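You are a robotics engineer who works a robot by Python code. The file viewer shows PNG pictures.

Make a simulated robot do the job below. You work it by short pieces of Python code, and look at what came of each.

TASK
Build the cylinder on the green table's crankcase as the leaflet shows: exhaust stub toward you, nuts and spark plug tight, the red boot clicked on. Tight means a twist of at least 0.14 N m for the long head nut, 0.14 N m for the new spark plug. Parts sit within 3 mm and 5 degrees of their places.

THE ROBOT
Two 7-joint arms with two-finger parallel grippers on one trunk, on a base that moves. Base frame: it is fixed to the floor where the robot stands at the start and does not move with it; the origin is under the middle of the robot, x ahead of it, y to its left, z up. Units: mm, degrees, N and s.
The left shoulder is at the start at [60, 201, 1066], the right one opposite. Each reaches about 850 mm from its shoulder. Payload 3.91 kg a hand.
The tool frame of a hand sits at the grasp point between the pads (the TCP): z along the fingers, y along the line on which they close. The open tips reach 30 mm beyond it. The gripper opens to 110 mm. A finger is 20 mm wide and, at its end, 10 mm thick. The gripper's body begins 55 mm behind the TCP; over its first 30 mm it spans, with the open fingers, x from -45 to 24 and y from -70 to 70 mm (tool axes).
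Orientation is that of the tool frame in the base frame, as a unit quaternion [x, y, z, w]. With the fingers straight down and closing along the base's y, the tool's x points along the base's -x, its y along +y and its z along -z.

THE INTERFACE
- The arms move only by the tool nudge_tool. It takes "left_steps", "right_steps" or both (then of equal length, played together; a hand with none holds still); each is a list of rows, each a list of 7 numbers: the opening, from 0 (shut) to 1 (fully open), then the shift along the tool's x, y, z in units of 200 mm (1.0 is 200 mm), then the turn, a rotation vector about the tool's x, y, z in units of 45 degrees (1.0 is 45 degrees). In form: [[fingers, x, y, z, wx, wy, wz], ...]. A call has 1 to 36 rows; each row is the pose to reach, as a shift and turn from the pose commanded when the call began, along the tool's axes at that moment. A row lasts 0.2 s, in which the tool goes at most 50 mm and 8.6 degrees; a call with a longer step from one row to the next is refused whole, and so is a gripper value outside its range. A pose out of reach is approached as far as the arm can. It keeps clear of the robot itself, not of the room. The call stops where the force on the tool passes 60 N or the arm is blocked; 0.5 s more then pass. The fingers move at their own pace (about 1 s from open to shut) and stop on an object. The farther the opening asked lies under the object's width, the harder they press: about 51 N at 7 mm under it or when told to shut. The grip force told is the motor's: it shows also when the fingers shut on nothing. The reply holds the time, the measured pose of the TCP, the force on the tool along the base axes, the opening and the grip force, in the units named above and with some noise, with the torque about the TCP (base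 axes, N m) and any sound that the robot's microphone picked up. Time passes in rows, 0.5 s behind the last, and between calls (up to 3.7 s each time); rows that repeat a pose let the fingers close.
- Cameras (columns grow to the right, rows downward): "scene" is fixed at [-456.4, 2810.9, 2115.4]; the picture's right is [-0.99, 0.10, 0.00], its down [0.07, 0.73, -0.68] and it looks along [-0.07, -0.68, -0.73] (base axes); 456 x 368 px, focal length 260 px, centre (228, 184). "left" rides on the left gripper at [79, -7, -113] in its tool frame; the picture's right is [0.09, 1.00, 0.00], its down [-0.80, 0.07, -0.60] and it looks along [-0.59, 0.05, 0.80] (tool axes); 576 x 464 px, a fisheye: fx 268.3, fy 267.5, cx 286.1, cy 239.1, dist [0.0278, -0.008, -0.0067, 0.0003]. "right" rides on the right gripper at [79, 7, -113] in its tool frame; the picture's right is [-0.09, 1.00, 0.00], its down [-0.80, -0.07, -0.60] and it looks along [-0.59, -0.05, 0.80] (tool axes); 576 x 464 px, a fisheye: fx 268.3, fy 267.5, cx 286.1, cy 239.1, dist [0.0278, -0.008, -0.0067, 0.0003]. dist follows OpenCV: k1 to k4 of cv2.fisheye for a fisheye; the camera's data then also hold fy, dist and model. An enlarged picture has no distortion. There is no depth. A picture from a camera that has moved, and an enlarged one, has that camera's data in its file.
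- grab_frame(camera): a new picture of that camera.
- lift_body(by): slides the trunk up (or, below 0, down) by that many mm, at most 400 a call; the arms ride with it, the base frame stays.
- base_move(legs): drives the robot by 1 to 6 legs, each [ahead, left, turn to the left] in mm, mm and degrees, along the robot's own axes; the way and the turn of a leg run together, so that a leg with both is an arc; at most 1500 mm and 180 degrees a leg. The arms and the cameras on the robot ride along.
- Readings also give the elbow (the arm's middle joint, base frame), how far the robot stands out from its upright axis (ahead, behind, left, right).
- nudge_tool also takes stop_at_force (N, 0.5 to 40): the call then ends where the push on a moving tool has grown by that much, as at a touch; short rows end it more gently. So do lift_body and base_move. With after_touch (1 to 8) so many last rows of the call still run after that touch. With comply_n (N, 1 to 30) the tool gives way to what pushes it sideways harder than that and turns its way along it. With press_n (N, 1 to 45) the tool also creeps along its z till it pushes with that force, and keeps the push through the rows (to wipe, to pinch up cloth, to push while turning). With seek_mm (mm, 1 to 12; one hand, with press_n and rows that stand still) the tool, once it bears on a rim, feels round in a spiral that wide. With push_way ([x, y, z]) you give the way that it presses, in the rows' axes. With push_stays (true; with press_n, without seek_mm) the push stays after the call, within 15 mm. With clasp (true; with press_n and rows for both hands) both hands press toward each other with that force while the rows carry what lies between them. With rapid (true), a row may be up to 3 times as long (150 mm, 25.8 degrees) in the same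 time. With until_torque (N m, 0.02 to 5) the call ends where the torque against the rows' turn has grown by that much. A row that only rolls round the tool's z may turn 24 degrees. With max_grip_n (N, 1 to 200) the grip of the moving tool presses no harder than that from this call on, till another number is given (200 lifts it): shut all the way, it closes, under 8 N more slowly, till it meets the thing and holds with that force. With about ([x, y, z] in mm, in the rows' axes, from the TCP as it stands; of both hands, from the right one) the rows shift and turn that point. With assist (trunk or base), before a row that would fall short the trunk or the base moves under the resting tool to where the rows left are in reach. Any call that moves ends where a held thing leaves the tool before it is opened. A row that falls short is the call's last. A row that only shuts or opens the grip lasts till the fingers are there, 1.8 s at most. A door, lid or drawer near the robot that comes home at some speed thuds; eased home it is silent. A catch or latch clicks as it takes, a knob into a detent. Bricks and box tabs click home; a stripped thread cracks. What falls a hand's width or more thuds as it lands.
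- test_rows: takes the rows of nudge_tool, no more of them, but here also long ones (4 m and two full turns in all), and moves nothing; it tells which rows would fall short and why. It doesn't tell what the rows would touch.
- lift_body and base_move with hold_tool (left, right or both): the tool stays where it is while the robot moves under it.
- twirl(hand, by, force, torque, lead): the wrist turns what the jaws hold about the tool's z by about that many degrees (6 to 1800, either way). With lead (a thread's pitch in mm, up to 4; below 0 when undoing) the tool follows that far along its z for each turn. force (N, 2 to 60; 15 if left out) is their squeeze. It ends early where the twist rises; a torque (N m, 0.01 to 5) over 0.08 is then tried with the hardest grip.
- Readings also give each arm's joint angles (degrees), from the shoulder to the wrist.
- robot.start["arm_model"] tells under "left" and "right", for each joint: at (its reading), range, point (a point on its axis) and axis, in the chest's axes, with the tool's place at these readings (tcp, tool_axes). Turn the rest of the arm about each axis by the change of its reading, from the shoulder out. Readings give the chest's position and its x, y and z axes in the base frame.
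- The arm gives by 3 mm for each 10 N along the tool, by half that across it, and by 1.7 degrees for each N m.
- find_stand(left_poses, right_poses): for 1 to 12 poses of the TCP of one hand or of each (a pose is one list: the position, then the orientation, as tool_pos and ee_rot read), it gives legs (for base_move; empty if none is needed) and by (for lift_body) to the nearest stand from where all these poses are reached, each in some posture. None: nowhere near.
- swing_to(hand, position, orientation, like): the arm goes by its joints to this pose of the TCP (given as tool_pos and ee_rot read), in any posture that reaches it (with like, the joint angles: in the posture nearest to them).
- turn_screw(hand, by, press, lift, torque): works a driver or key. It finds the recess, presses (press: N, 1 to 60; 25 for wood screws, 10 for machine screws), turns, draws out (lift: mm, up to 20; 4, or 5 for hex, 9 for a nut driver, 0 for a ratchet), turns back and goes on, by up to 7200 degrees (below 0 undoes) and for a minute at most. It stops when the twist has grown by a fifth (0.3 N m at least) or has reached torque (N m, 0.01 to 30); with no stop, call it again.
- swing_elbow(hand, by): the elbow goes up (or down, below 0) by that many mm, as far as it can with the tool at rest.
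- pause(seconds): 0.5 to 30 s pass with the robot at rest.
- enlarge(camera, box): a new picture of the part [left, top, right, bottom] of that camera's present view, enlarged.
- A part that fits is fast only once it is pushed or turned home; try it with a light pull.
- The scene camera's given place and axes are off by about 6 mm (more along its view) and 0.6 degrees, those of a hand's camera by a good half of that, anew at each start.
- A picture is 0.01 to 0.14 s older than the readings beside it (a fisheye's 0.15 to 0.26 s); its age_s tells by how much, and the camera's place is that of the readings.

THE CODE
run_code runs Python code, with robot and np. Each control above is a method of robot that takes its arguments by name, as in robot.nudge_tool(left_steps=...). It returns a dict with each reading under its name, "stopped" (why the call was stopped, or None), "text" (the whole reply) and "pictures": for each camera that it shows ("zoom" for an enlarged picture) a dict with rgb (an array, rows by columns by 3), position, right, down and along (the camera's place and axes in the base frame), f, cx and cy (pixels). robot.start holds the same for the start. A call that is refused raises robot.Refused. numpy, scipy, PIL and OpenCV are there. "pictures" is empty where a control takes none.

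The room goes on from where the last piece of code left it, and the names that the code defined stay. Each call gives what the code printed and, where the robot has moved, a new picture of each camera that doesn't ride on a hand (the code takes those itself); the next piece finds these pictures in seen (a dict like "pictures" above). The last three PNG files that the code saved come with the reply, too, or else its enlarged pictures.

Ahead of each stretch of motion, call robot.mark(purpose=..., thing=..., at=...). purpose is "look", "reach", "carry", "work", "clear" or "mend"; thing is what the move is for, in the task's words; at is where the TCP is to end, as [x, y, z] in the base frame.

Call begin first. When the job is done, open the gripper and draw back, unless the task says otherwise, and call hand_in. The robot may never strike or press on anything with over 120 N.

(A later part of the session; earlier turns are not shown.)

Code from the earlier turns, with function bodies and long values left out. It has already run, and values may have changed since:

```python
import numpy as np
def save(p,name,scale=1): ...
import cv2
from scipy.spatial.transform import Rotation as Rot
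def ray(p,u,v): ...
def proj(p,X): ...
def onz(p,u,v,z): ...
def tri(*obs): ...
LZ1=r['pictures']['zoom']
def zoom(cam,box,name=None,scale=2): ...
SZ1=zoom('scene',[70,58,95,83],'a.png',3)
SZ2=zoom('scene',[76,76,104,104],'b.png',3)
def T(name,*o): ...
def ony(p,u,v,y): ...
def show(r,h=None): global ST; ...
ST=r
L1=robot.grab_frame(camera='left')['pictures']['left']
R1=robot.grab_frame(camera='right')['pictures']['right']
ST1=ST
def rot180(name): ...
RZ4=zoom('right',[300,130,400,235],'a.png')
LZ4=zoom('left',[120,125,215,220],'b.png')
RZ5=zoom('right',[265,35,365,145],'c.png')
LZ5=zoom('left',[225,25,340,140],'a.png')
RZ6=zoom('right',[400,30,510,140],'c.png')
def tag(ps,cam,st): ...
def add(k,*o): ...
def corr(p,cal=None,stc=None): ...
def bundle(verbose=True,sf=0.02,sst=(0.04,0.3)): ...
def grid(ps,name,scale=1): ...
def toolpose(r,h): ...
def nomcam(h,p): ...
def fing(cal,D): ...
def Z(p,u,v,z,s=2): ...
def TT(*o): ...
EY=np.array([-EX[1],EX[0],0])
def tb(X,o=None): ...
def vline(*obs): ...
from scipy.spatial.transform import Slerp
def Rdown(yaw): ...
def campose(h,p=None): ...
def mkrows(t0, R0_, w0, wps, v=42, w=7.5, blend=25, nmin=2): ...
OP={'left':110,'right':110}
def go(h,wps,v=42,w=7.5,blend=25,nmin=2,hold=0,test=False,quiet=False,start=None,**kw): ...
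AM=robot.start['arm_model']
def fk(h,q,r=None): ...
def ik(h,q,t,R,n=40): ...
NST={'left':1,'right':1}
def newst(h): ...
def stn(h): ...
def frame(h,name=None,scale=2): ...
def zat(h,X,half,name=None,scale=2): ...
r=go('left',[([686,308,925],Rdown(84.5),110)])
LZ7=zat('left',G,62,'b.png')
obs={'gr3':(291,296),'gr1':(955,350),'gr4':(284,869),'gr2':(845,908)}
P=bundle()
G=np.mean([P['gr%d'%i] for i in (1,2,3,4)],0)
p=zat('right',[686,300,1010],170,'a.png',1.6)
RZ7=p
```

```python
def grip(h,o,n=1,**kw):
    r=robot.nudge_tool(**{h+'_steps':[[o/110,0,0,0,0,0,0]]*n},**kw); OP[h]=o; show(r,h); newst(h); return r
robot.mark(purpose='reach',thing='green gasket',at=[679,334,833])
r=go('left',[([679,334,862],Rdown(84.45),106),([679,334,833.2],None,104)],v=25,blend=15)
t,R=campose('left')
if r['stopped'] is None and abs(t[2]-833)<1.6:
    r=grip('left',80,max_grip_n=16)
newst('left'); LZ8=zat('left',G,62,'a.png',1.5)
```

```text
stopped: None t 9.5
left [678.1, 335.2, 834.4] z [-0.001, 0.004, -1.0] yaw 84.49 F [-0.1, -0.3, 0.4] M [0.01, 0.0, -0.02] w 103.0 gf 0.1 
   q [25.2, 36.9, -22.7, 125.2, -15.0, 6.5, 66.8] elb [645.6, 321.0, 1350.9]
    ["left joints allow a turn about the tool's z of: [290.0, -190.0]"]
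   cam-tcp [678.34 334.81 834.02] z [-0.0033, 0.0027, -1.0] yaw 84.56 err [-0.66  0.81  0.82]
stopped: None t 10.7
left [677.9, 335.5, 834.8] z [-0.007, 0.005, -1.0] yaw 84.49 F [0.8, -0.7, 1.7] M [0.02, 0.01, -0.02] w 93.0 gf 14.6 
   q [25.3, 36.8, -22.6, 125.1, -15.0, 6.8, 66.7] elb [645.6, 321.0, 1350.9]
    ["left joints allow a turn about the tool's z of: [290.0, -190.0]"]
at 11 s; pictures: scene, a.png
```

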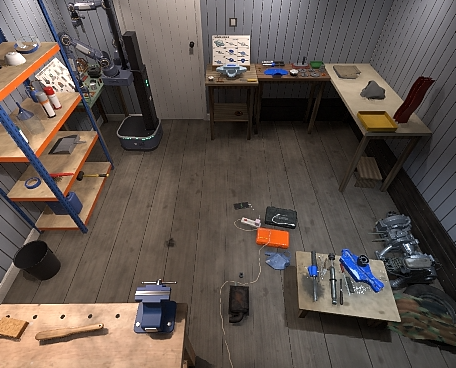

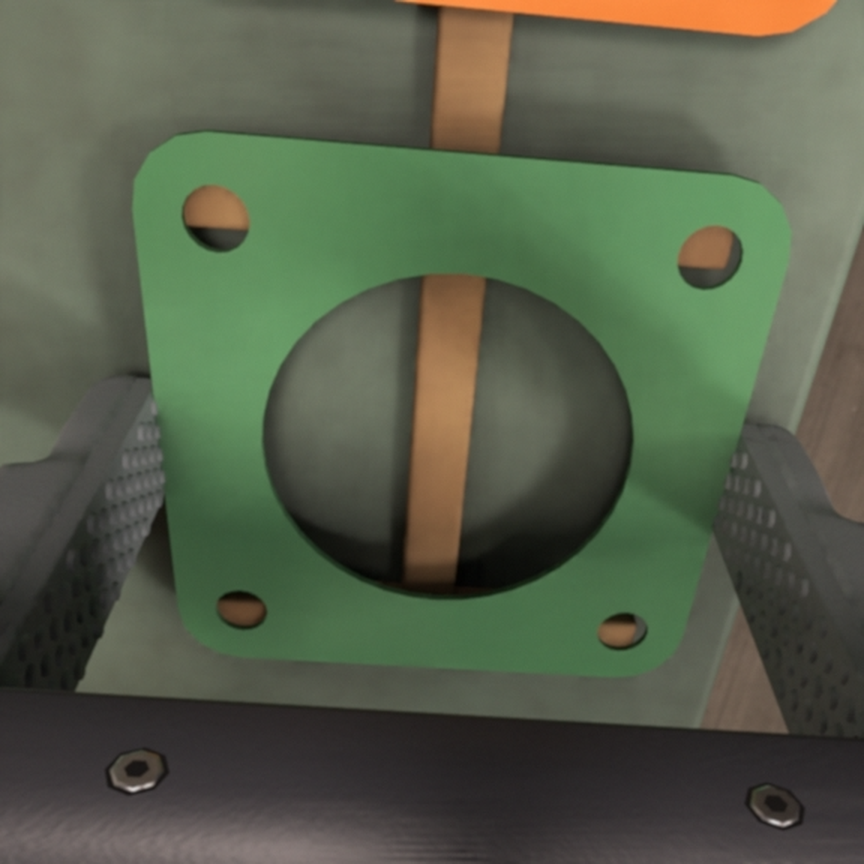

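```python
C=(P['sFL']+P['sBR'])/2; C[2]=0
wp=[([680,333,880],None,None),([750,120,1030],None,None),(C+[0,0,1022],Rdown(84.5),None)]
ps=go('left',wp,test=True,blend=40)
q=ST['left_joint angles']; tr,Rr=campose('right')
box=np.array([[x,y,z] for x in (-45,24) for y in (-75,0,75) for z in (-55,-100,-150,-200)]+[[0,65,30],[0,65,-20]])@Rr.T+tr
def segd(X,a,b):
    s=np.clip((X-a)@(b-a)/((b-a)@(b-a)),0,1); return np.linalg.norm(X-a-s[:,None]*(b-a),axis=1).min()
for t in list(ps)+[C+[0,0,890]]:
    q,p=ik('left',q,t,Rdown(84.5),n=4); print(t,q,p[3],round(segd(box,p[3],p[5])))
print('plates',ony(corr(SZ1),440/3,188/3,-310),TT((R1,545,470,2),(L1,205,428,2)), tb(Z(LZ4,190,535,797)))
```

```text
17 every row is in reach
[678.5  334.62 849.96] [ 24.56  33.96 -22.69 125.88 -15.11   8.84  66.54] [ 632.94  319.83 1363.22] 499
[682.36 324.75 875.21] [ 19.37  29.47 -24.85 127.25 -15.04  12.9   68.39] [ 615.44  305.41 1384.3 ] 487
[690.52 301.   902.53] [  9.8   25.49 -28.43 128.62 -15.35  17.59  73.61] [ 597.95  283.18 1404.91] 469
[700.99 269.13 924.98] [ -0.75  23.22 -31.23 129.17 -16.05  22.02  81.09] [ 584.22  262.16 1419.19] 444
[711.47 237.25 947.43] [-10.05  21.32 -32.52 128.58 -16.73  27.18  88.59] [ 569.31  247.39 1429.94] 419
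[721.94 205.37 969.88] [-17.76  19.95 -32.34 126.87 -16.93  32.73  95.47] [ 556.35  237.46 1437.32] 392
[732.42 173.5  992.33] [-23.98  19.31 -31.15 124.13 -16.47  38.34 101.38] [ 547.23  229.67 1442.03] 361
[ 743.14  141.41 1013.79] [-28.88  19.66 -29.44 120.45 -15.4   43.62 106.22] [ 543.19  221.06 1444.65] 327
[ 756.1   107.43 1026.35] [-32.15  22.33 -27.43 116.   -13.55  47.04 109.87] [ 549.78  205.24 1443.96] 293
[ 771.66   71.26 1028.58] [-34.08  27.04 -25.4  110.87 -11.29  48.78 112.6 ] [ 564.63  181.78 1439.17] 262
[ 788.04   34.38 1027.5 ] [-35.42  32.29 -23.55 105.02  -9.19  50.45 114.89] [ 580.49  156.07 1431.13] 229
[ 804.43   -2.5  1026.42] [-36.48  37.56 -21.95  98.43  -7.41  52.68 116.91] [ 594.94  130.47 1420.57] 197
[ 820.82  -39.38 1025.34] [-37.28  42.89 -20.58  91.06  -5.89  55.45 118.71] [ 608.29  105.1  1407.28] 167
[ 837.2   -76.26 1024.26] [-37.84  48.39 -19.41  82.82  -4.61  58.8  120.34] [ 620.85   80.01 1390.89] 141
[ 853.59 -113.14 1023.19] [-38.13  54.18 -18.42  73.51  -3.53  62.81 121.83] [ 632.89   55.17 1370.75] 118
[ 865.88 -140.8  1022.38] [-38.16  58.84 -17.77  65.59  -2.83  66.36 122.88] [ 641.78   36.65 1352.47] 103
[ 871.61 -153.71 1022.  ] [-38.11  61.15 -17.49  61.54  -2.53  68.22 123.34] [ 645.92   28.02 1342.76] 97
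[ 871.61 -153.71  890.  ] [-34.14  72.94 -16.84  64.28  -2.02  53.11 123.09] [ 676.55    1.97 1282.26] 123
plates [ 896.46 -310.    916.41] (array([ 917.5, -329. ,  926. ]), [0.2, 0.2]) [  -1.16 -147.34  797.  ]
at 11 s; pictures: scene
```

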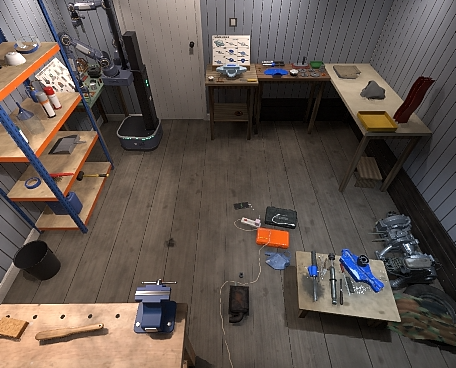

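```python
robot.mark(purpose='carry',thing='green gasket',at=[871.6,-153.7,888])
r=go('left',[([680,333,880],None,None),([750,120,1030],None,None),(C+[0,14,1022],Rdown(84.5),None)],blend=40); newst('left')
LZ9=zat('left',C+[0,10,990],62,'a.png'); RZ8=zat('right',C+[0,0,980],70,'b.png')
```

```text
stopped: None t 15.1
left [874.4, -141.2, 1019.2] z [0.0, 0.003, -1.0] yaw 84.73 F [0.0, -0.4, -0.2] M [0.02, 0.01, 0.02] w 93.0 gf 14.7 
   q [-38.2, 59.7, -19.2, 64.1, -1.7, 67.0, 121.9] elb [643.4, 34.3, 1347.1]
    ["left joints allow a turn about the tool's z of: [320.0, -70.0]"]
   cam-tcp [ 873.36 -141.09 1020.55] z [0.0004, 0.0018, -1.0] yaw 84.77 err [ 1.75 -1.38 -1.45]
at 15 s; pictures: scene, a.png, b.png
```

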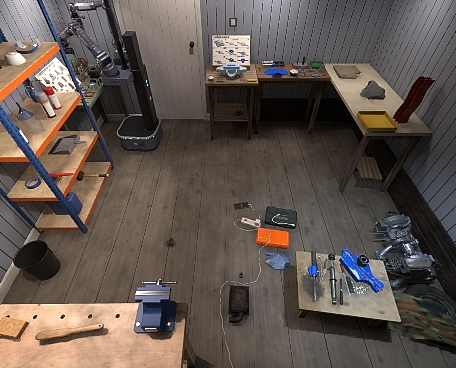

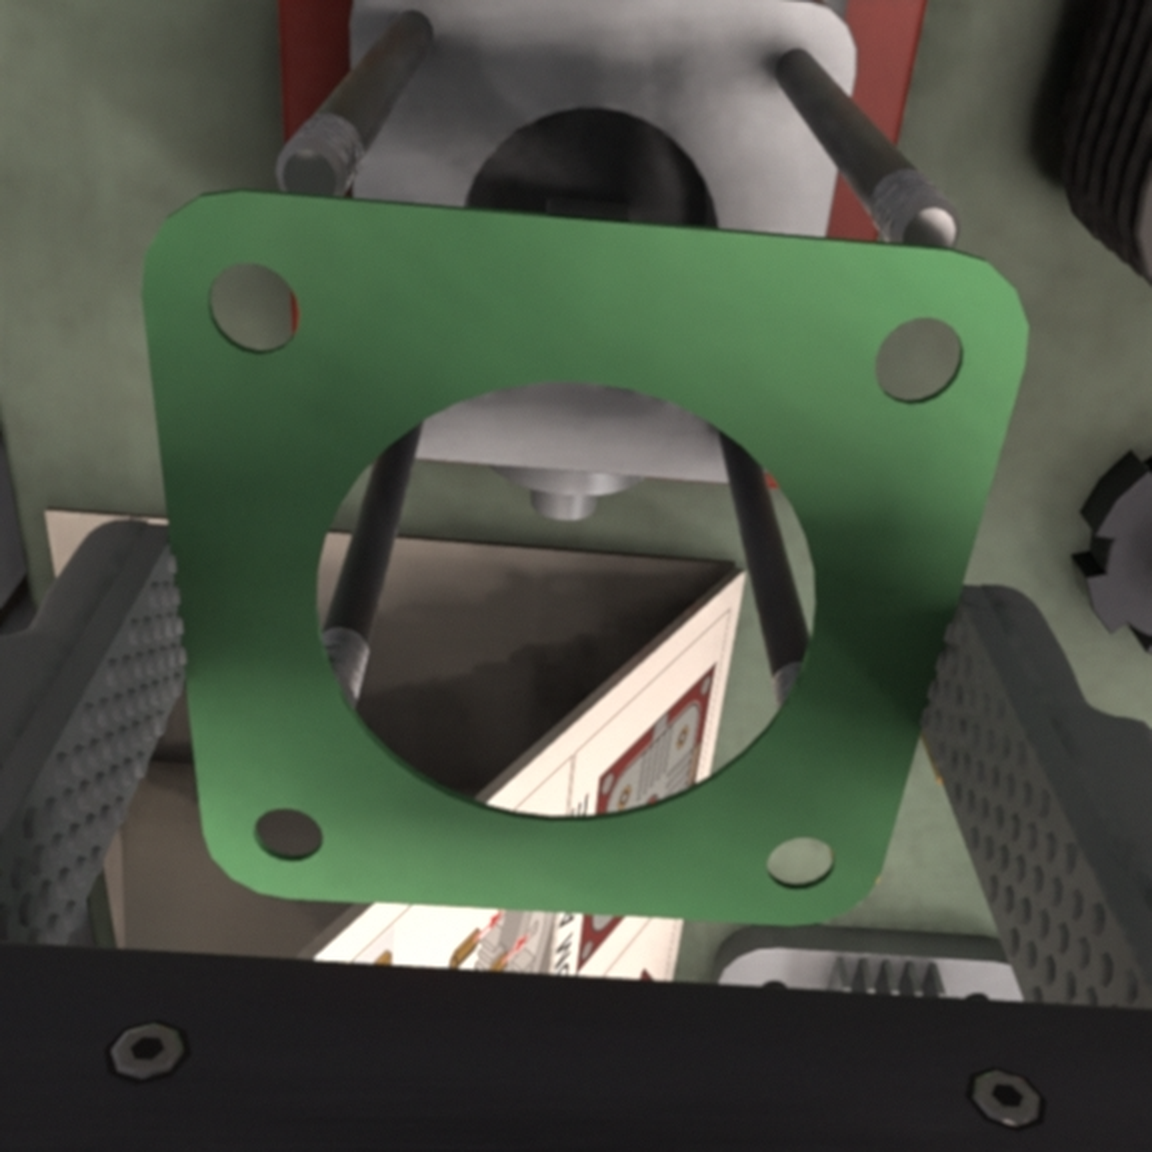

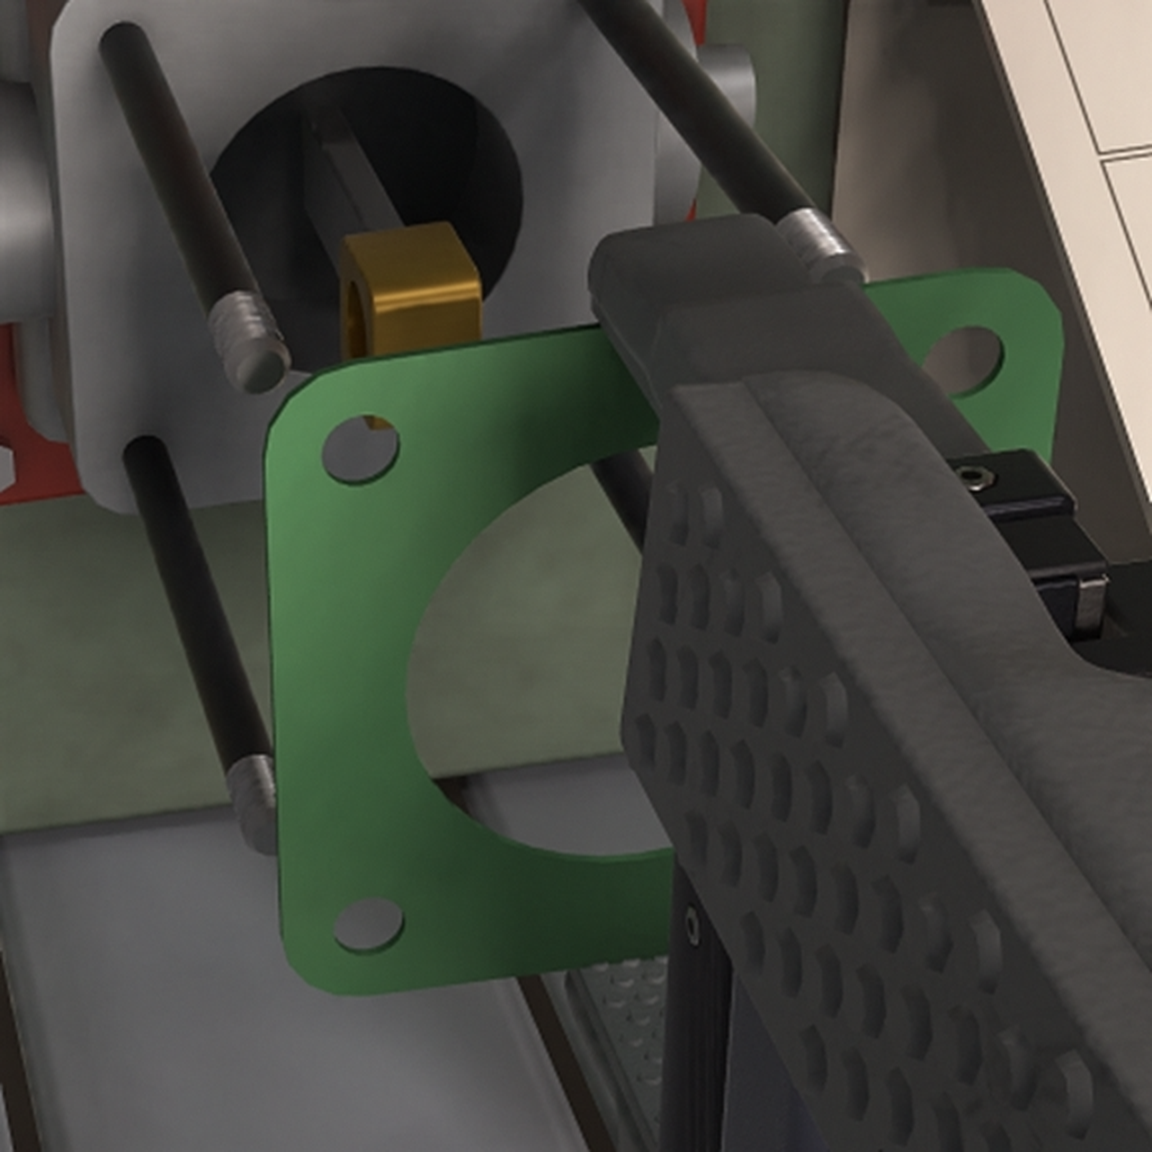

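```python
print(RZ8['position'],RZ4['position'])
print('pred',proj(corr(LZ9),P['sBR'])*2,proj(corr(LZ9),P['sFR'])*2,proj(corr(RZ8),P['sFR'])*2)
add('sBR',(LZ9,311,176,2)); add('sFR',(LZ9,928,233,2),(RZ8,261,369,2))
add('t1',(LZ9,254,307,2),(RZ8,369,925,2)); add('t2',(LZ9,919,360,2),(RZ8,361,450,2)); add('t3',(LZ9,800,862,2),(RZ8,964,361,2))
P=bundle()
for a,b in (('t1','sBR'),('t2','sFR'),('t3','sFL')): print(P[a],P[b],P[b]-P[a])
print(campose('left')[0],(P['t1']+P['t3'])/2,(P['sFL']+P['sBR'])/2)
```

```text
[ 640.4 -231.5 1355.9] [ 640.2 -232.5 1355.1]
pred [291.03 159.4 ] [908.42 218.06] [241.72 370.88]
  out sFR R1 [13.03 -0.69]
  out sBR R1 [11.51 -0.56]
  out sFR R1 [-3.28  0.7 ]
rms 1.188791786239284
left [ 0.23  0.01  0.33  2.17 -2.   -3.76  0.  ] +- [0.06 0.06 0.05 0.21 0.55 0.6  0.02]
right [ 0.64  0.04 -0.1   1.49 -5.13  4.42 -0.01] +- [0.07 0.06 0.05 0.18 0.57 0.61 0.02]
scene [-0.08  0.31  0.01 -0.46  4.92 -4.27 -0.  ] +- [0.09 0.1  0.09 3.91 3.91 5.64 0.02]
L0 [-0.02  0.01 -0.   -0.01 -0.12 -0.04]
L1 [ 0.01 -0.    0.   -0.08  0.02  0.  ]
L2 [-0.   -0.   -0.    0.05 -0.09 -0.  ]
L5 [ 0.01 -0.01 -0.03  0.45  0.17  0.26]
R0 [ 0.01 -0.   -0.02 -0.21 -0.3   0.4 ]
R1 [-0.    0.03 -0.   -0.14  0.33 -1.07]
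S [ 0.    0.   -0.    0.    0.01 -0.01]
[ 905.94 -182.12  993.25] [ 901.79 -191.15  974.13] [ -4.14  -9.03 -19.12]
[ 834.97 -175.89  993.72] [ 831.15 -184.26  974.61] [ -3.82  -8.37 -19.11]
[ 841.5  -105.06  993.3 ] [ 838.76 -115.19  972.52] [ -2.74 -10.13 -20.77]
[ 873.36 -141.09 1020.55] [ 873.72 -143.59  993.27] [ 870.28 -153.17  973.32]
at 15 s; pictures: none, as the robot has not moved
```

```python
for p in (RZ4,RZ7,RZ8):
    t,R=campose('right',p); print(t,np.degrees(Rot.from_matrix(R@Rdown(-9.5).T).as_rotvec()))
print(ST['right_tool_pos'],ST['right_ee_rot'],ST['right_joint angles'],ST['chest position'],ST['chest axes'],ST['robot x, y, heading'])
print(ST1['right_tool_pos'],ST1['right_ee_rot'],ST1['right_joint angles'],ST1['chest position'],ST1['chest axes'])
for i in range(3):
    g=robot.grab_frame(camera='right'); print(g['pictures']['right']['position'],g['pictures']['right']['along'].tolist(),[k for k in g])
newst('right'); RZ8['st']=stn('right')
RZ9=zoom('right',[265,35,365,145]); tag([RZ9],'right',stn('right'))
def shift(a,b):
    A=cv2.cvtColor(np.asarray(a['rgb']),cv2.COLOR_RGB2GRAY); B=cv2.cvtColor(np.asarray(b['rgb']),cv2.COLOR_RGB2GRAY)
    return cv2.phaseCorrelate(A.astype(np.float32),B.astype(np.float32))
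print(shift(RZ5,RZ9),RZ5['f'], proj(corr(RZ9),P['cy1'])-proj(corr(RZ5,None,np.zeros(6)),P['cy1']))
P=bundle(sst=(0.1,0.7))
for a,b in (('t1','sBR'),('t2','sFR'),('t3','sFL')): print(P[a],P[b],P[b]-P[a])
print(campose('left')[0],(P['t1']+P['t3'])/2,(P['sFL']+P['sBR'])/2)
```

```text
[ 716.71 -252.4  1241.79] [ 0.11  0.21 -0.15]
[ 716.06 -251.2  1242.72] [ 0.09  0.18 -0.13]
[ 716.94 -251.35 1242.6 ] [ 0.12  0.19 -0.14]
[715.9, -252.1, 1242.6] [0.083, 0.997, 0.0, -0.001] [-9.4, 10.8, 13.8, 86.6, -20.9, 91.1, 24.4] [343.1, -9.6, 1125.3] [[0.9862, -0.1658, -0.002], [0.1658, 0.9862, 0.0007], [0.0018, -0.0011, 1.0]] [343.0, -10.0, -9.9]
[717.3, -251.0, 1242.2] [0.083, 0.997, -0.001, -0.002] [-9.4, 10.9, 13.8, 86.5, -20.9, 91.1, 24.3] [343.6, -9.5, 1127.7] [[0.9862, -0.1658, -0.0018], [0.1658, 0.9862, 0.0], [0.0018, -0.0003, 1.0]]
[ 640.4 -231.5 1355.9] [0.5738, -0.1489, -0.8054] ['stopped', 'text', 'taken', 'pictures']
[ 640.4 -231.5 1355.9] [0.5738, -0.1489, -0.8054] ['stopped', 'text', 'taken', 'pictures']
[ 640.4 -231.5 1355.9] [0.5738, -0.1489, -0.8054] ['stopped', 'text', 'taken', 'pictures']
((1.6785391385186017, -1.3081631415728907), 0.897818518894506) 947.5 [-2.89 -0.22]
rms 0.40627016218717577
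left [ 0.1   0.08  0.24  1.98 -2.22 -3.67 -0.  ] +- [0.11 0.1  0.07 0.34 0.69 0.66 0.02]
right [ 0.54  0.05 -0.21  1.53 -5.11  4.55 -0.  ] +- [0.11 0.1  0.07 0.29 0.71 0.66 0.02]
scene [-0.05  0.23 -0.02 -0.2   2.76  4.08 -0.  ] +- [0.13 0.14 0.14 4.28 4.45 6.18 0.02]
L0 [-0.04  0.04  0.   -0.05 -0.32 -0.2 ]
L1 [ 0.05  0.   -0.   -0.83  0.26  0.47]
L2 [ 0.01 -0.   -0.01  0.07 -0.27  0.28]
L5 [-0.02 -0.05 -0.05  1.29 -0.5  -0.19]
R0 [ 0.05 -0.01 -0.02  0.03  0.    0.56]
R1 [ 0.04  0.03  0.    0.01  1.53 -0.64]
R2 [-0.05  0.05  0.   -0.3  -0.26 -0.24]
S [ 0.    0.   -0.    0.    0.02 -0.04]
[ 906.82 -182.83  993.34] [ 902.92 -191.44  973.62] [ -3.9   -8.61 -19.72]
[ 836.01 -176.59  993.13] [ 832.2  -184.77  973.87] [ -3.81  -8.18 -19.26]
[ 842.37 -105.59  992.66] [ 838.9  -114.16  973.84] [ -3.46  -8.58 -18.82]
[ 873.36 -141.09 1020.55] [ 874.59 -144.21  993.  ] [ 870.91 -152.8   973.73]
at 15 s; pictures: 073_zoom.png
```

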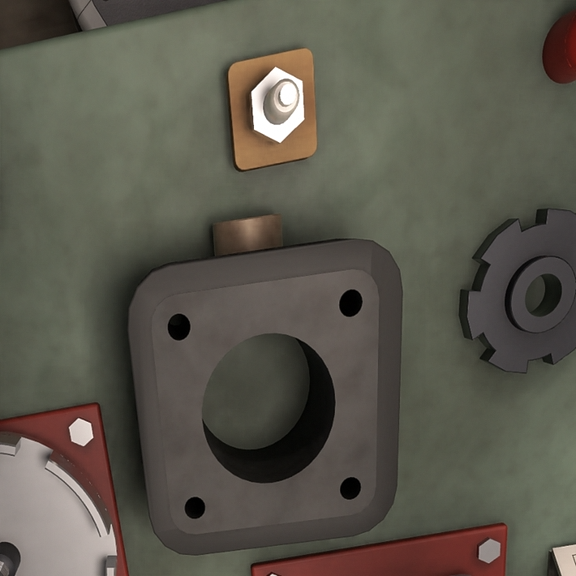

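```python
def rel(h,ds,rot=None,op=None,**kw):
    t,R=campose(h); ds=np.atleast_2d(np.array(ds,float))
    R2=R if rot is None else Rot.from_rotvec(np.radians(rot)).as_matrix()@R
    r=go(h,[(t+d,R2,op) for d in ds],start=(t,R),**kw); newst('left'); newst('right'); return r
r=rel('left',[[-3.7,-8.45,-11],[-3.7,-8.45,-16]],rot=[0,0,-0.32],v=8,blend=3)
LZ10=zat('left',C+[0,0,975],62,'a.png',1.6); RZ10=zat('right',C+[0,-10,975],55,'b.png',1.6)
```

```text
stopped: None t 16.5
left [869.0, -148.8, 1003.9] z [0.002, 0.004, -1.0] yaw 84.16 F [0.4, 0.3, 0.9] M [0.0, 0.01, -0.01] w 93.0 gf 14.5 
   q [-38.5, 61.4, -18.9, 64.5, -1.5, 65.1, 122.3] elb [648.4, 25.5, 1341.8]
    ["left joints allow a turn about the tool's z of: [320.0, -70.0]"]
   cam-tcp [ 869.51 -148.74 1003.49] z [0.0004, 0.0023, -1.0] yaw 84.23 err [-0.15  0.8  -1.06]
at 17 s; pictures: scene, a.png, b.png
```

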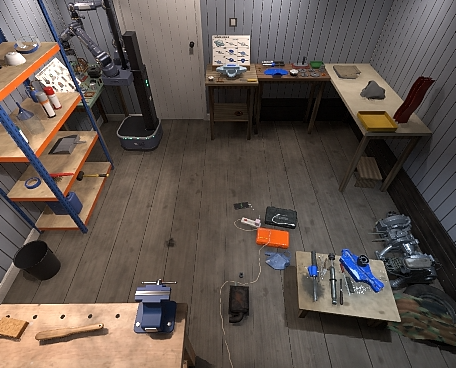

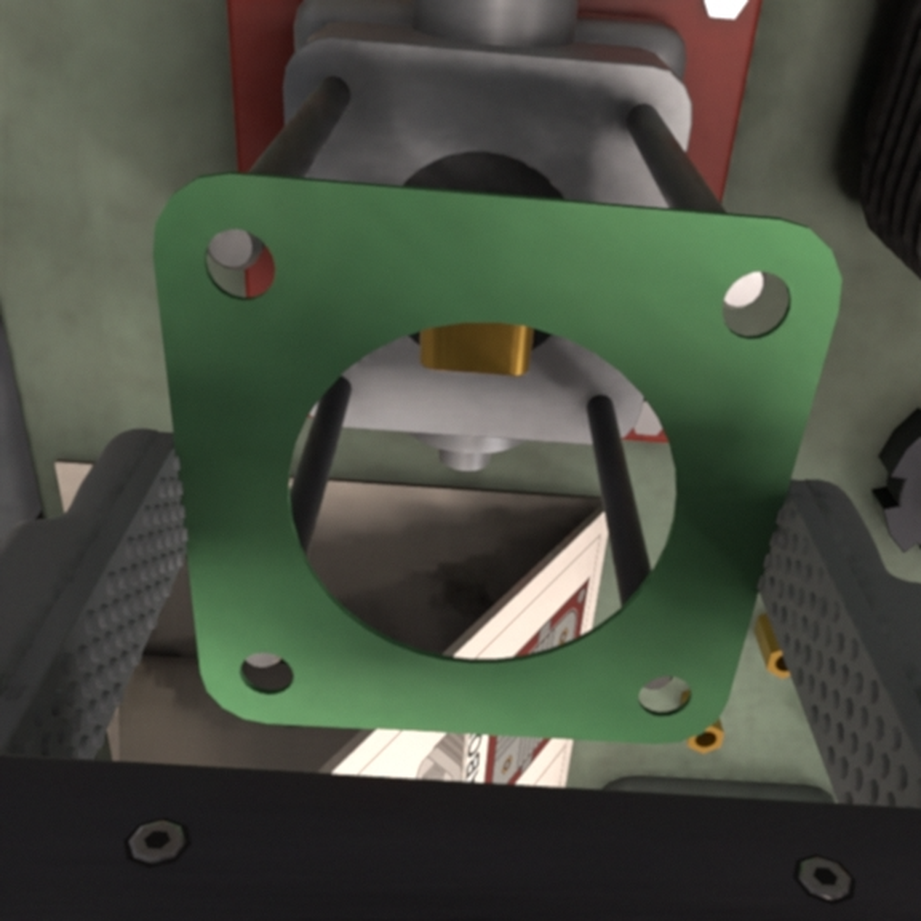

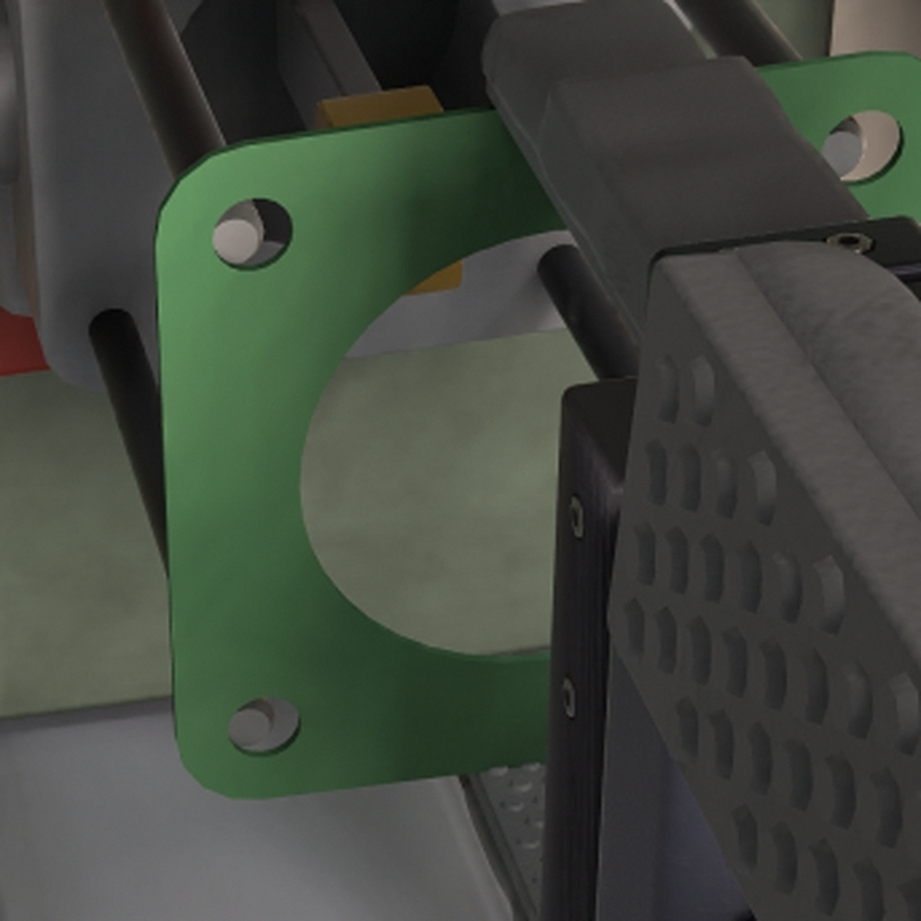

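```python
s=1.6
for a,b in ((((241,263),(265,726)),((235,244),(251,722))),(((757,304),(253,234)),((740,285),(239,239))),(((665,695),(862,147)),((655,671),(838,152)))):
    h_=TT((LZ10,*a[0],s),(RZ10,*a[1],s)); t_=TT((LZ10,*b[0],s),(RZ10,*b[1],s)); print(h_,t_,t_[0]-h_[0])
```

```text
(array([ 901. , -189.8,  978. ]), [1.0, 1.0]) (array([ 902.3, -191.3,  974.7]), [1.1, 1.1]) [ 1.3 -1.5 -3.3]
(array([ 830.8, -183. ,  977.2]), [0.8, 0.8]) (array([ 832.7, -184.4,  973.9]), [1.0, 1.0]) [ 1.9 -1.4 -3.3]
(array([ 837.7, -111.8,  976.2]), [0.9, 0.9]) (array([ 839.4, -113.7,  972.4]), [1.4, 1.4]) [ 1.7 -1.9 -3.8]
at 17 s; pictures: none, as the robot has not moved
```

```python
r=rel('left',[[1.4,-1.4,-0.5],[1.4,-1.4,-10]],v=2.5,blend=0.5,stop_at_force=3)
LZ10=zat('left',C+[0,0,975],62); RZ10=zat('right',C+[0,-10,975],55); grid([LZ10,RZ10],'a.png',1.3)
```

```text
stopped: None t 18.1
left [870.7, -150.6, 995.4] z [0.002, 0.004, -1.0] yaw 84.16 F [0.1, -0.1, -0.3] M [0.0, -0.02, -0.02] w 93.0 gf 14.1 
   q [-38.2, 62.2, -18.9, 64.6, -1.4, 64.2, 122.2] elb [645.7, 23.7, 1340.7]
    ["left joints allow a turn about the tool's z of: [320.0, -70.0]"]
   cam-tcp [ 869.14 -148.98  996.83] z [-0.0004, 0.0029, -1.0] yaw 84.29 err [-1.77  1.16  3.34]
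at 18 s; pictures: scene, a.png
```

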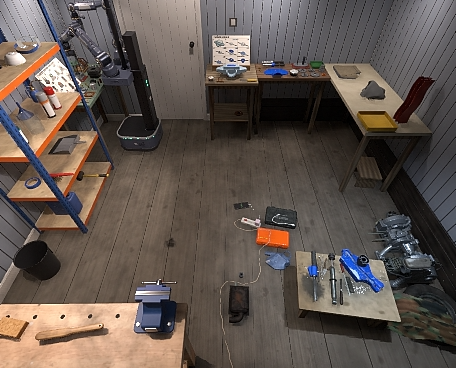

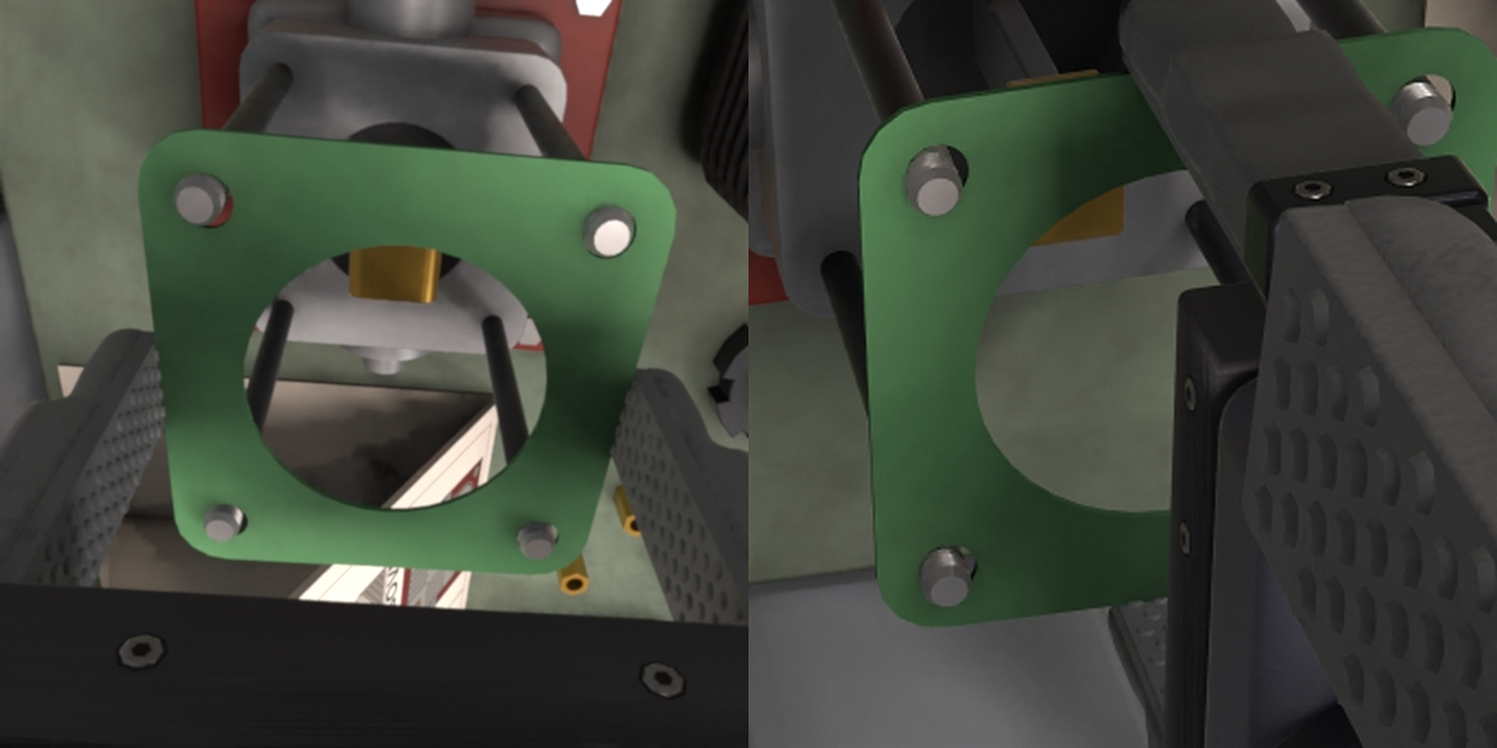

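```python
a=zat('scene',[870,-150,1070],150); b=zat('scene',[700,-250,1320],150); c=zat('right',[870,-150,1080],120)
grid([a,b],'a.png',1.8); save(c,'b.png',1.3)
tr,Rr=campose('right'); tl,Rl=campose('left')
for z in (30,-55,-85,-135):
    print(z,[ (proj(corr(b),tr+Rr@np.array([x,70,z]))*1.8+[456*1.8,0]).round() for x in (-45,0,24)],[(proj(corr(a),tl+Rl@np.array([-45,y,z]))*1.8).round() for y in (-35,35)])
```

```text
30 [array([1099.,  733.]), array([1225.,  735.]), array([1292.,  737.])] [array([401., 673.]), array([595., 673.])]
-55 [array([990., 457.]), array([1120.,  460.]), array([1189.,  461.])] [array([294., 429.]), array([493., 429.])]
-85 [array([951., 357.]), array([1081.,  359.]), array([1151.,  361.])] [array([255., 340.]), array([455., 340.])]
-135 [array([883., 186.]), array([1016.,  188.]), array([1086.,  189.])] [array([189., 189.]), array([392., 189.])]
at 18 s; pictures: a.png, b.png
```

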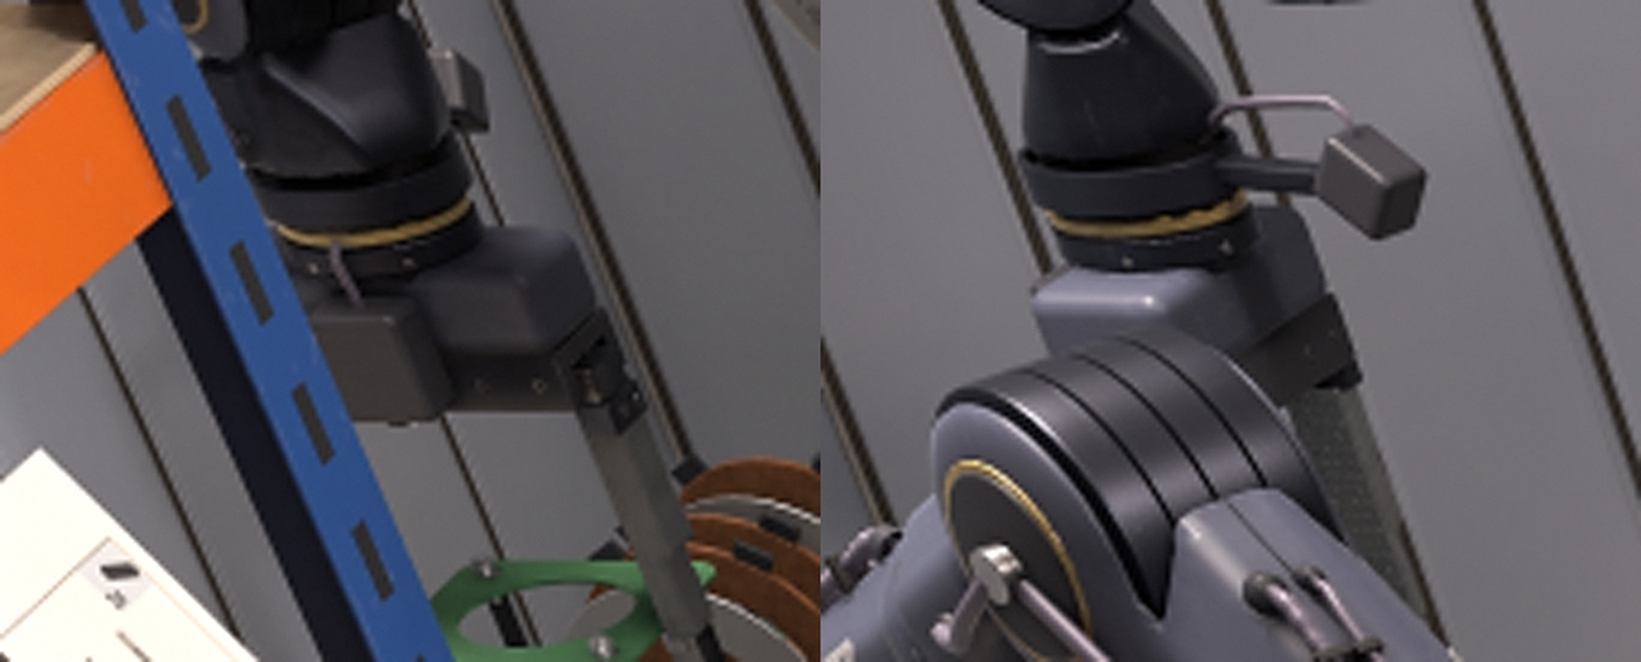

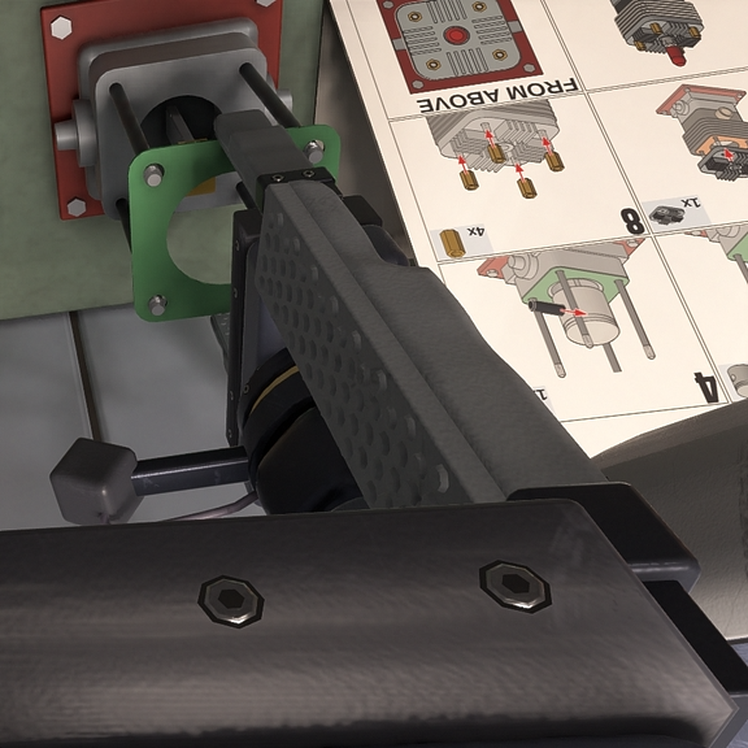

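```python
r=rel('left',[[0.3,-0.5,-10],[0.3,-0.5,-108.5]],v=5,blend=1,stop_at_force=5)
LZ10=zat('left',C+[0,0,870],75); RZ10=zat('right',C+[0,-10,880],75); grid([LZ10,RZ10],'a.png',1.3)
```

```text
stopped: stopped in row 24 (left hand): the force on the tool changed by as much as was asked; the commanded pose now lies on the row's line, as far along as the tool got t 23.6
left [869.7, -150.3, 890.0] z [-0.001, 0.004, -1.0] yaw 84.16 F [1.1, 0.6, 0.0] M [0.0, 0.05, 0.01] w 93.0 gf 14.9 
   q [-34.2, 72.1, -17.0, 65.4, -2.2, 52.8, 122.7] elb [675.9, 4.4, 1283.7]
    ["left joints allow a turn about the tool's z of: [320.0, -70.0]", "stopped in row 24 (left hand): the force on the tool changed by as much as was asked; the commanded pose now lies on the row's line, as far along as the tool got"]
   cam-tcp [ 871.22 -149.73  890.49] z [-0.0022, 0.0024, -1.0] yaw 84.30 err [ 1.77 -0.25  2.16]
at 24 s; pictures: scene, a.png
```

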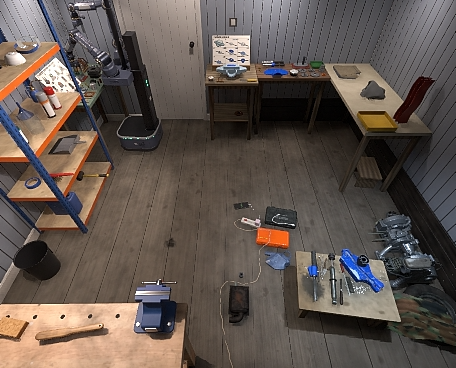

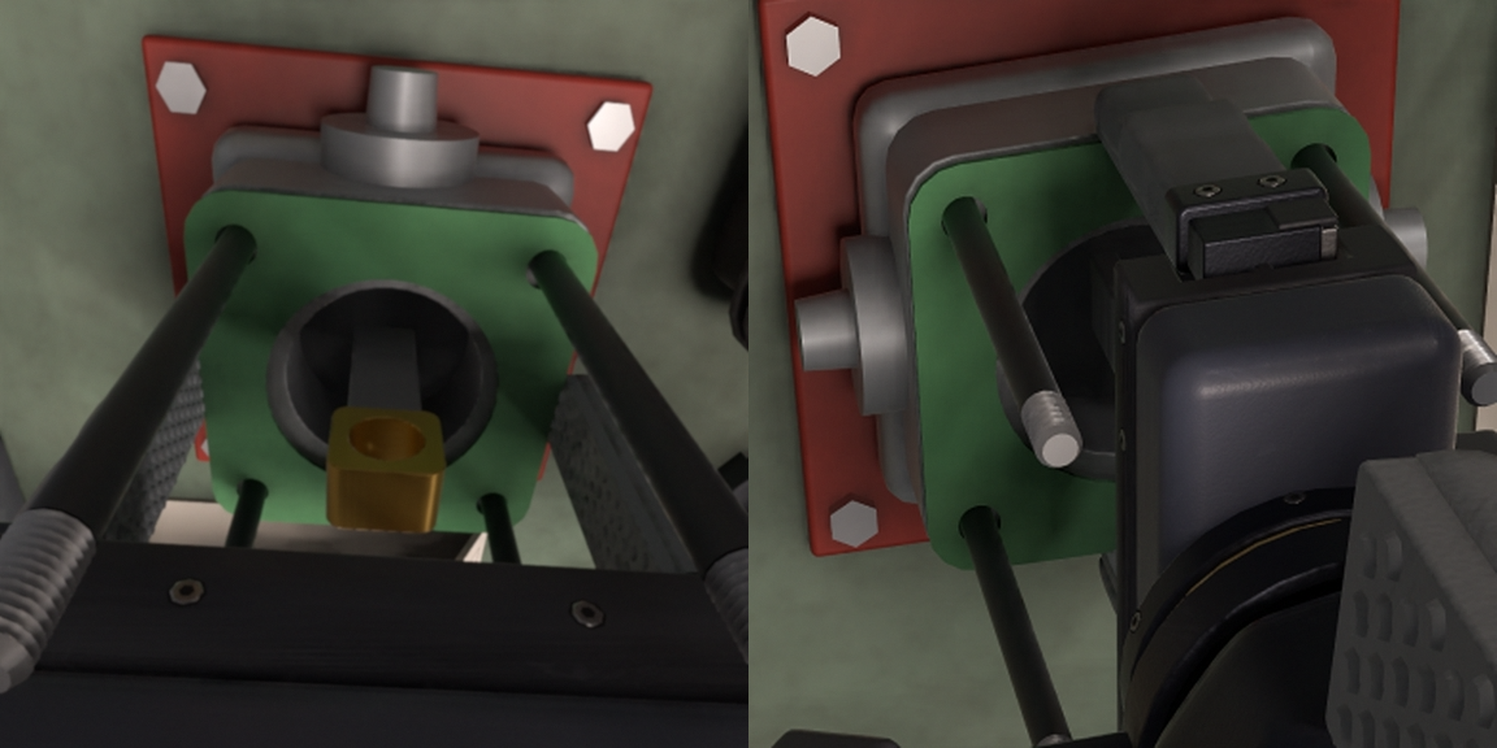

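```python
LZ11=zat('left',C+[0,0,890],30); RZ11=zat('right',[657,94,825],45); SZ5=zat('scene',[657,94,825],45)
grid([LZ11,RZ11],'a.png',1.4)
PC=np.array([657.,95,0])
def oncyl(p,u,v,c,r,s=2):
    o,d=ray(corr(p),u/s,v/s); a=d[:2]@d[:2]; e=o[:2]-c[:2]; b=e@d[:2]; cc=e@e-r*r; t=(-b-np.sqrt(b*b-a*cc))/a; X=o+t*d
    return X,np.degrees(np.arctan2(X[1]-c[1],X[0]-c[0]))
pp=[Z(LZ5,u,v,852) for u,v in [(390,355),(639,357),(512,196),(520,519)]]; PC=np.mean(pp,0); print(PC,pp)
print(oncyl(RZ6,219,845,PC,28.5),oncyl(SZ2,829,462,PC,28.5,3),oncyl(LZ1,367,437,PC,28.5))
```

```text
[656.51  94.93 852.  ] [array([653.26,  66.34, 852.  ]), array([658.28, 123.32, 852.  ]), array([628.7 ,  97.33, 852.  ]), array([685.79,  92.74, 852.  ])]
(array([665.03,  67.74, 823.74]), np.float64(-72.59199006097015)) (array([647.93, 122.11, 824.1 ]), np.float64(107.50719572521349)) (array([646.62, 121.66, 826.94]), np.float64(110.29951678219665))
at 24 s; pictures: a.png
```

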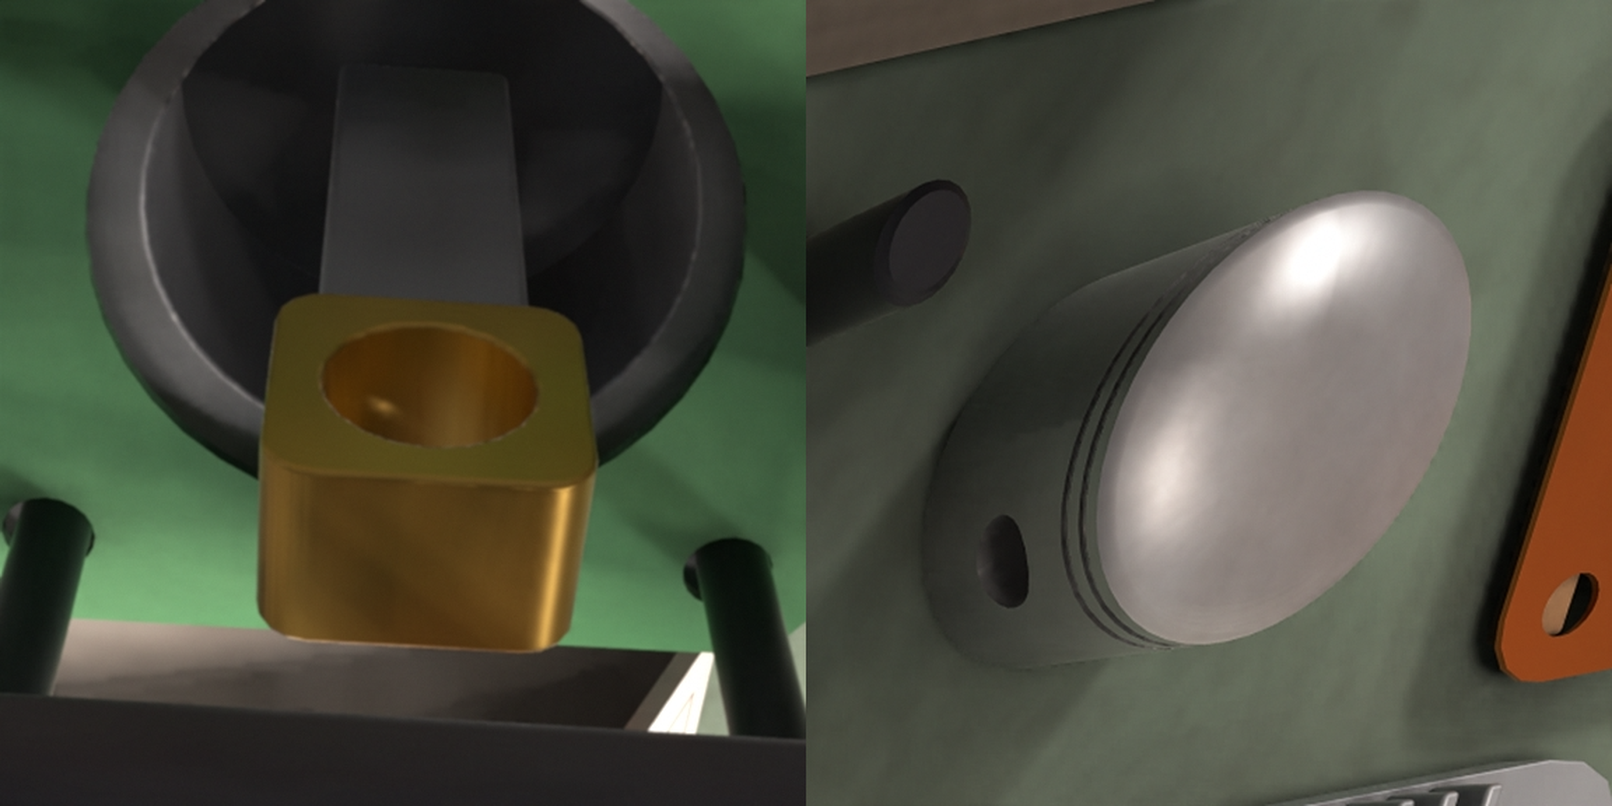

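```python
def onpl(p,u,v,X0,n,s=2):
    o,d=ray(corr(p),u/s,v/s); return o+d*((np.array(X0)-o)@n)/(d@n)
C=np.array([870.9,-152.8,0])
for uv in [(320,383),(540,392),(432,323),(428,447),(266,380),(590,395),(430,481),(432,301)]: print(tb(onpl(LZ11,*uv,C-7.8*EY,EY,1.4)))
robot.mark(purpose='clear',thing='green gasket',at=[870,-150,1025])
r=grip('left',101)
t,R=campose('left')
robot.mark(purpose='reach',thing='piston',at=[656.5,95,856])
r=go('left',[(t+[0,0,135],R,101),(t+[-25,25,150],R,101),([656.5,95,960],Rdown(107.5),76),([656.5,95,915],None,74)],blend=25); newst('left'); newst('right')
LZ12=zat('left',[656.5,95,840],45,'a.png',1.6); RZ12=zat('right',C+[0,-10,880],75,'b.png',1.3)
```

```text
[  7.55  -7.8  897.6 ]
[ -8.83  -7.8  896.93]
[ -0.77  -7.8  888.25]
[ -0.44  -7.8  904.78]
[ 11.52  -7.8  897.67]
[-12.59  -7.8  896.9 ]
[ -0.58  -7.8  908.75]
[ -0.78  -7.8  884.95]
stopped: None t 24.4
left [869.5, -150.1, 890.1] z [-0.001, 0.004, -1.0] yaw 84.16 F [-0.5, 0.4, -0.4] M [0.01, 0.02, -0.02] w 101.4 gf 0.0 
   q [-34.2, 72.1, -17.0, 65.4, -2.2, 52.9, 122.7] elb [675.9, 4.4, 1283.7]
    ["left joints allow a turn about the tool's z of: [320.0, -70.0]"]
stopped: None t 28.0
left [656.1, 91.6, 912.1] z [0.006, -0.005, -1.0] yaw 107.41 F [0.4, 0.4, 0.9] M [-0.01, -0.02, -0.03] w 73.3 gf 0.0 
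   q [-37.8, 37.6, -30.6, 137.9, -6.8, 12.5, 135.7] elb [592.3, 127.7, 1419.7]
    ["left joints allow a turn about the tool's z of: [360.0, -110.0]"]
   cam-tcp [654.66  92.46 912.45] z [0.0073, -0.0046, -1.0] yaw 107.46 err [-1.84 -2.54 -2.55]
at 28 s; pictures: scene, a.png, b.png
```

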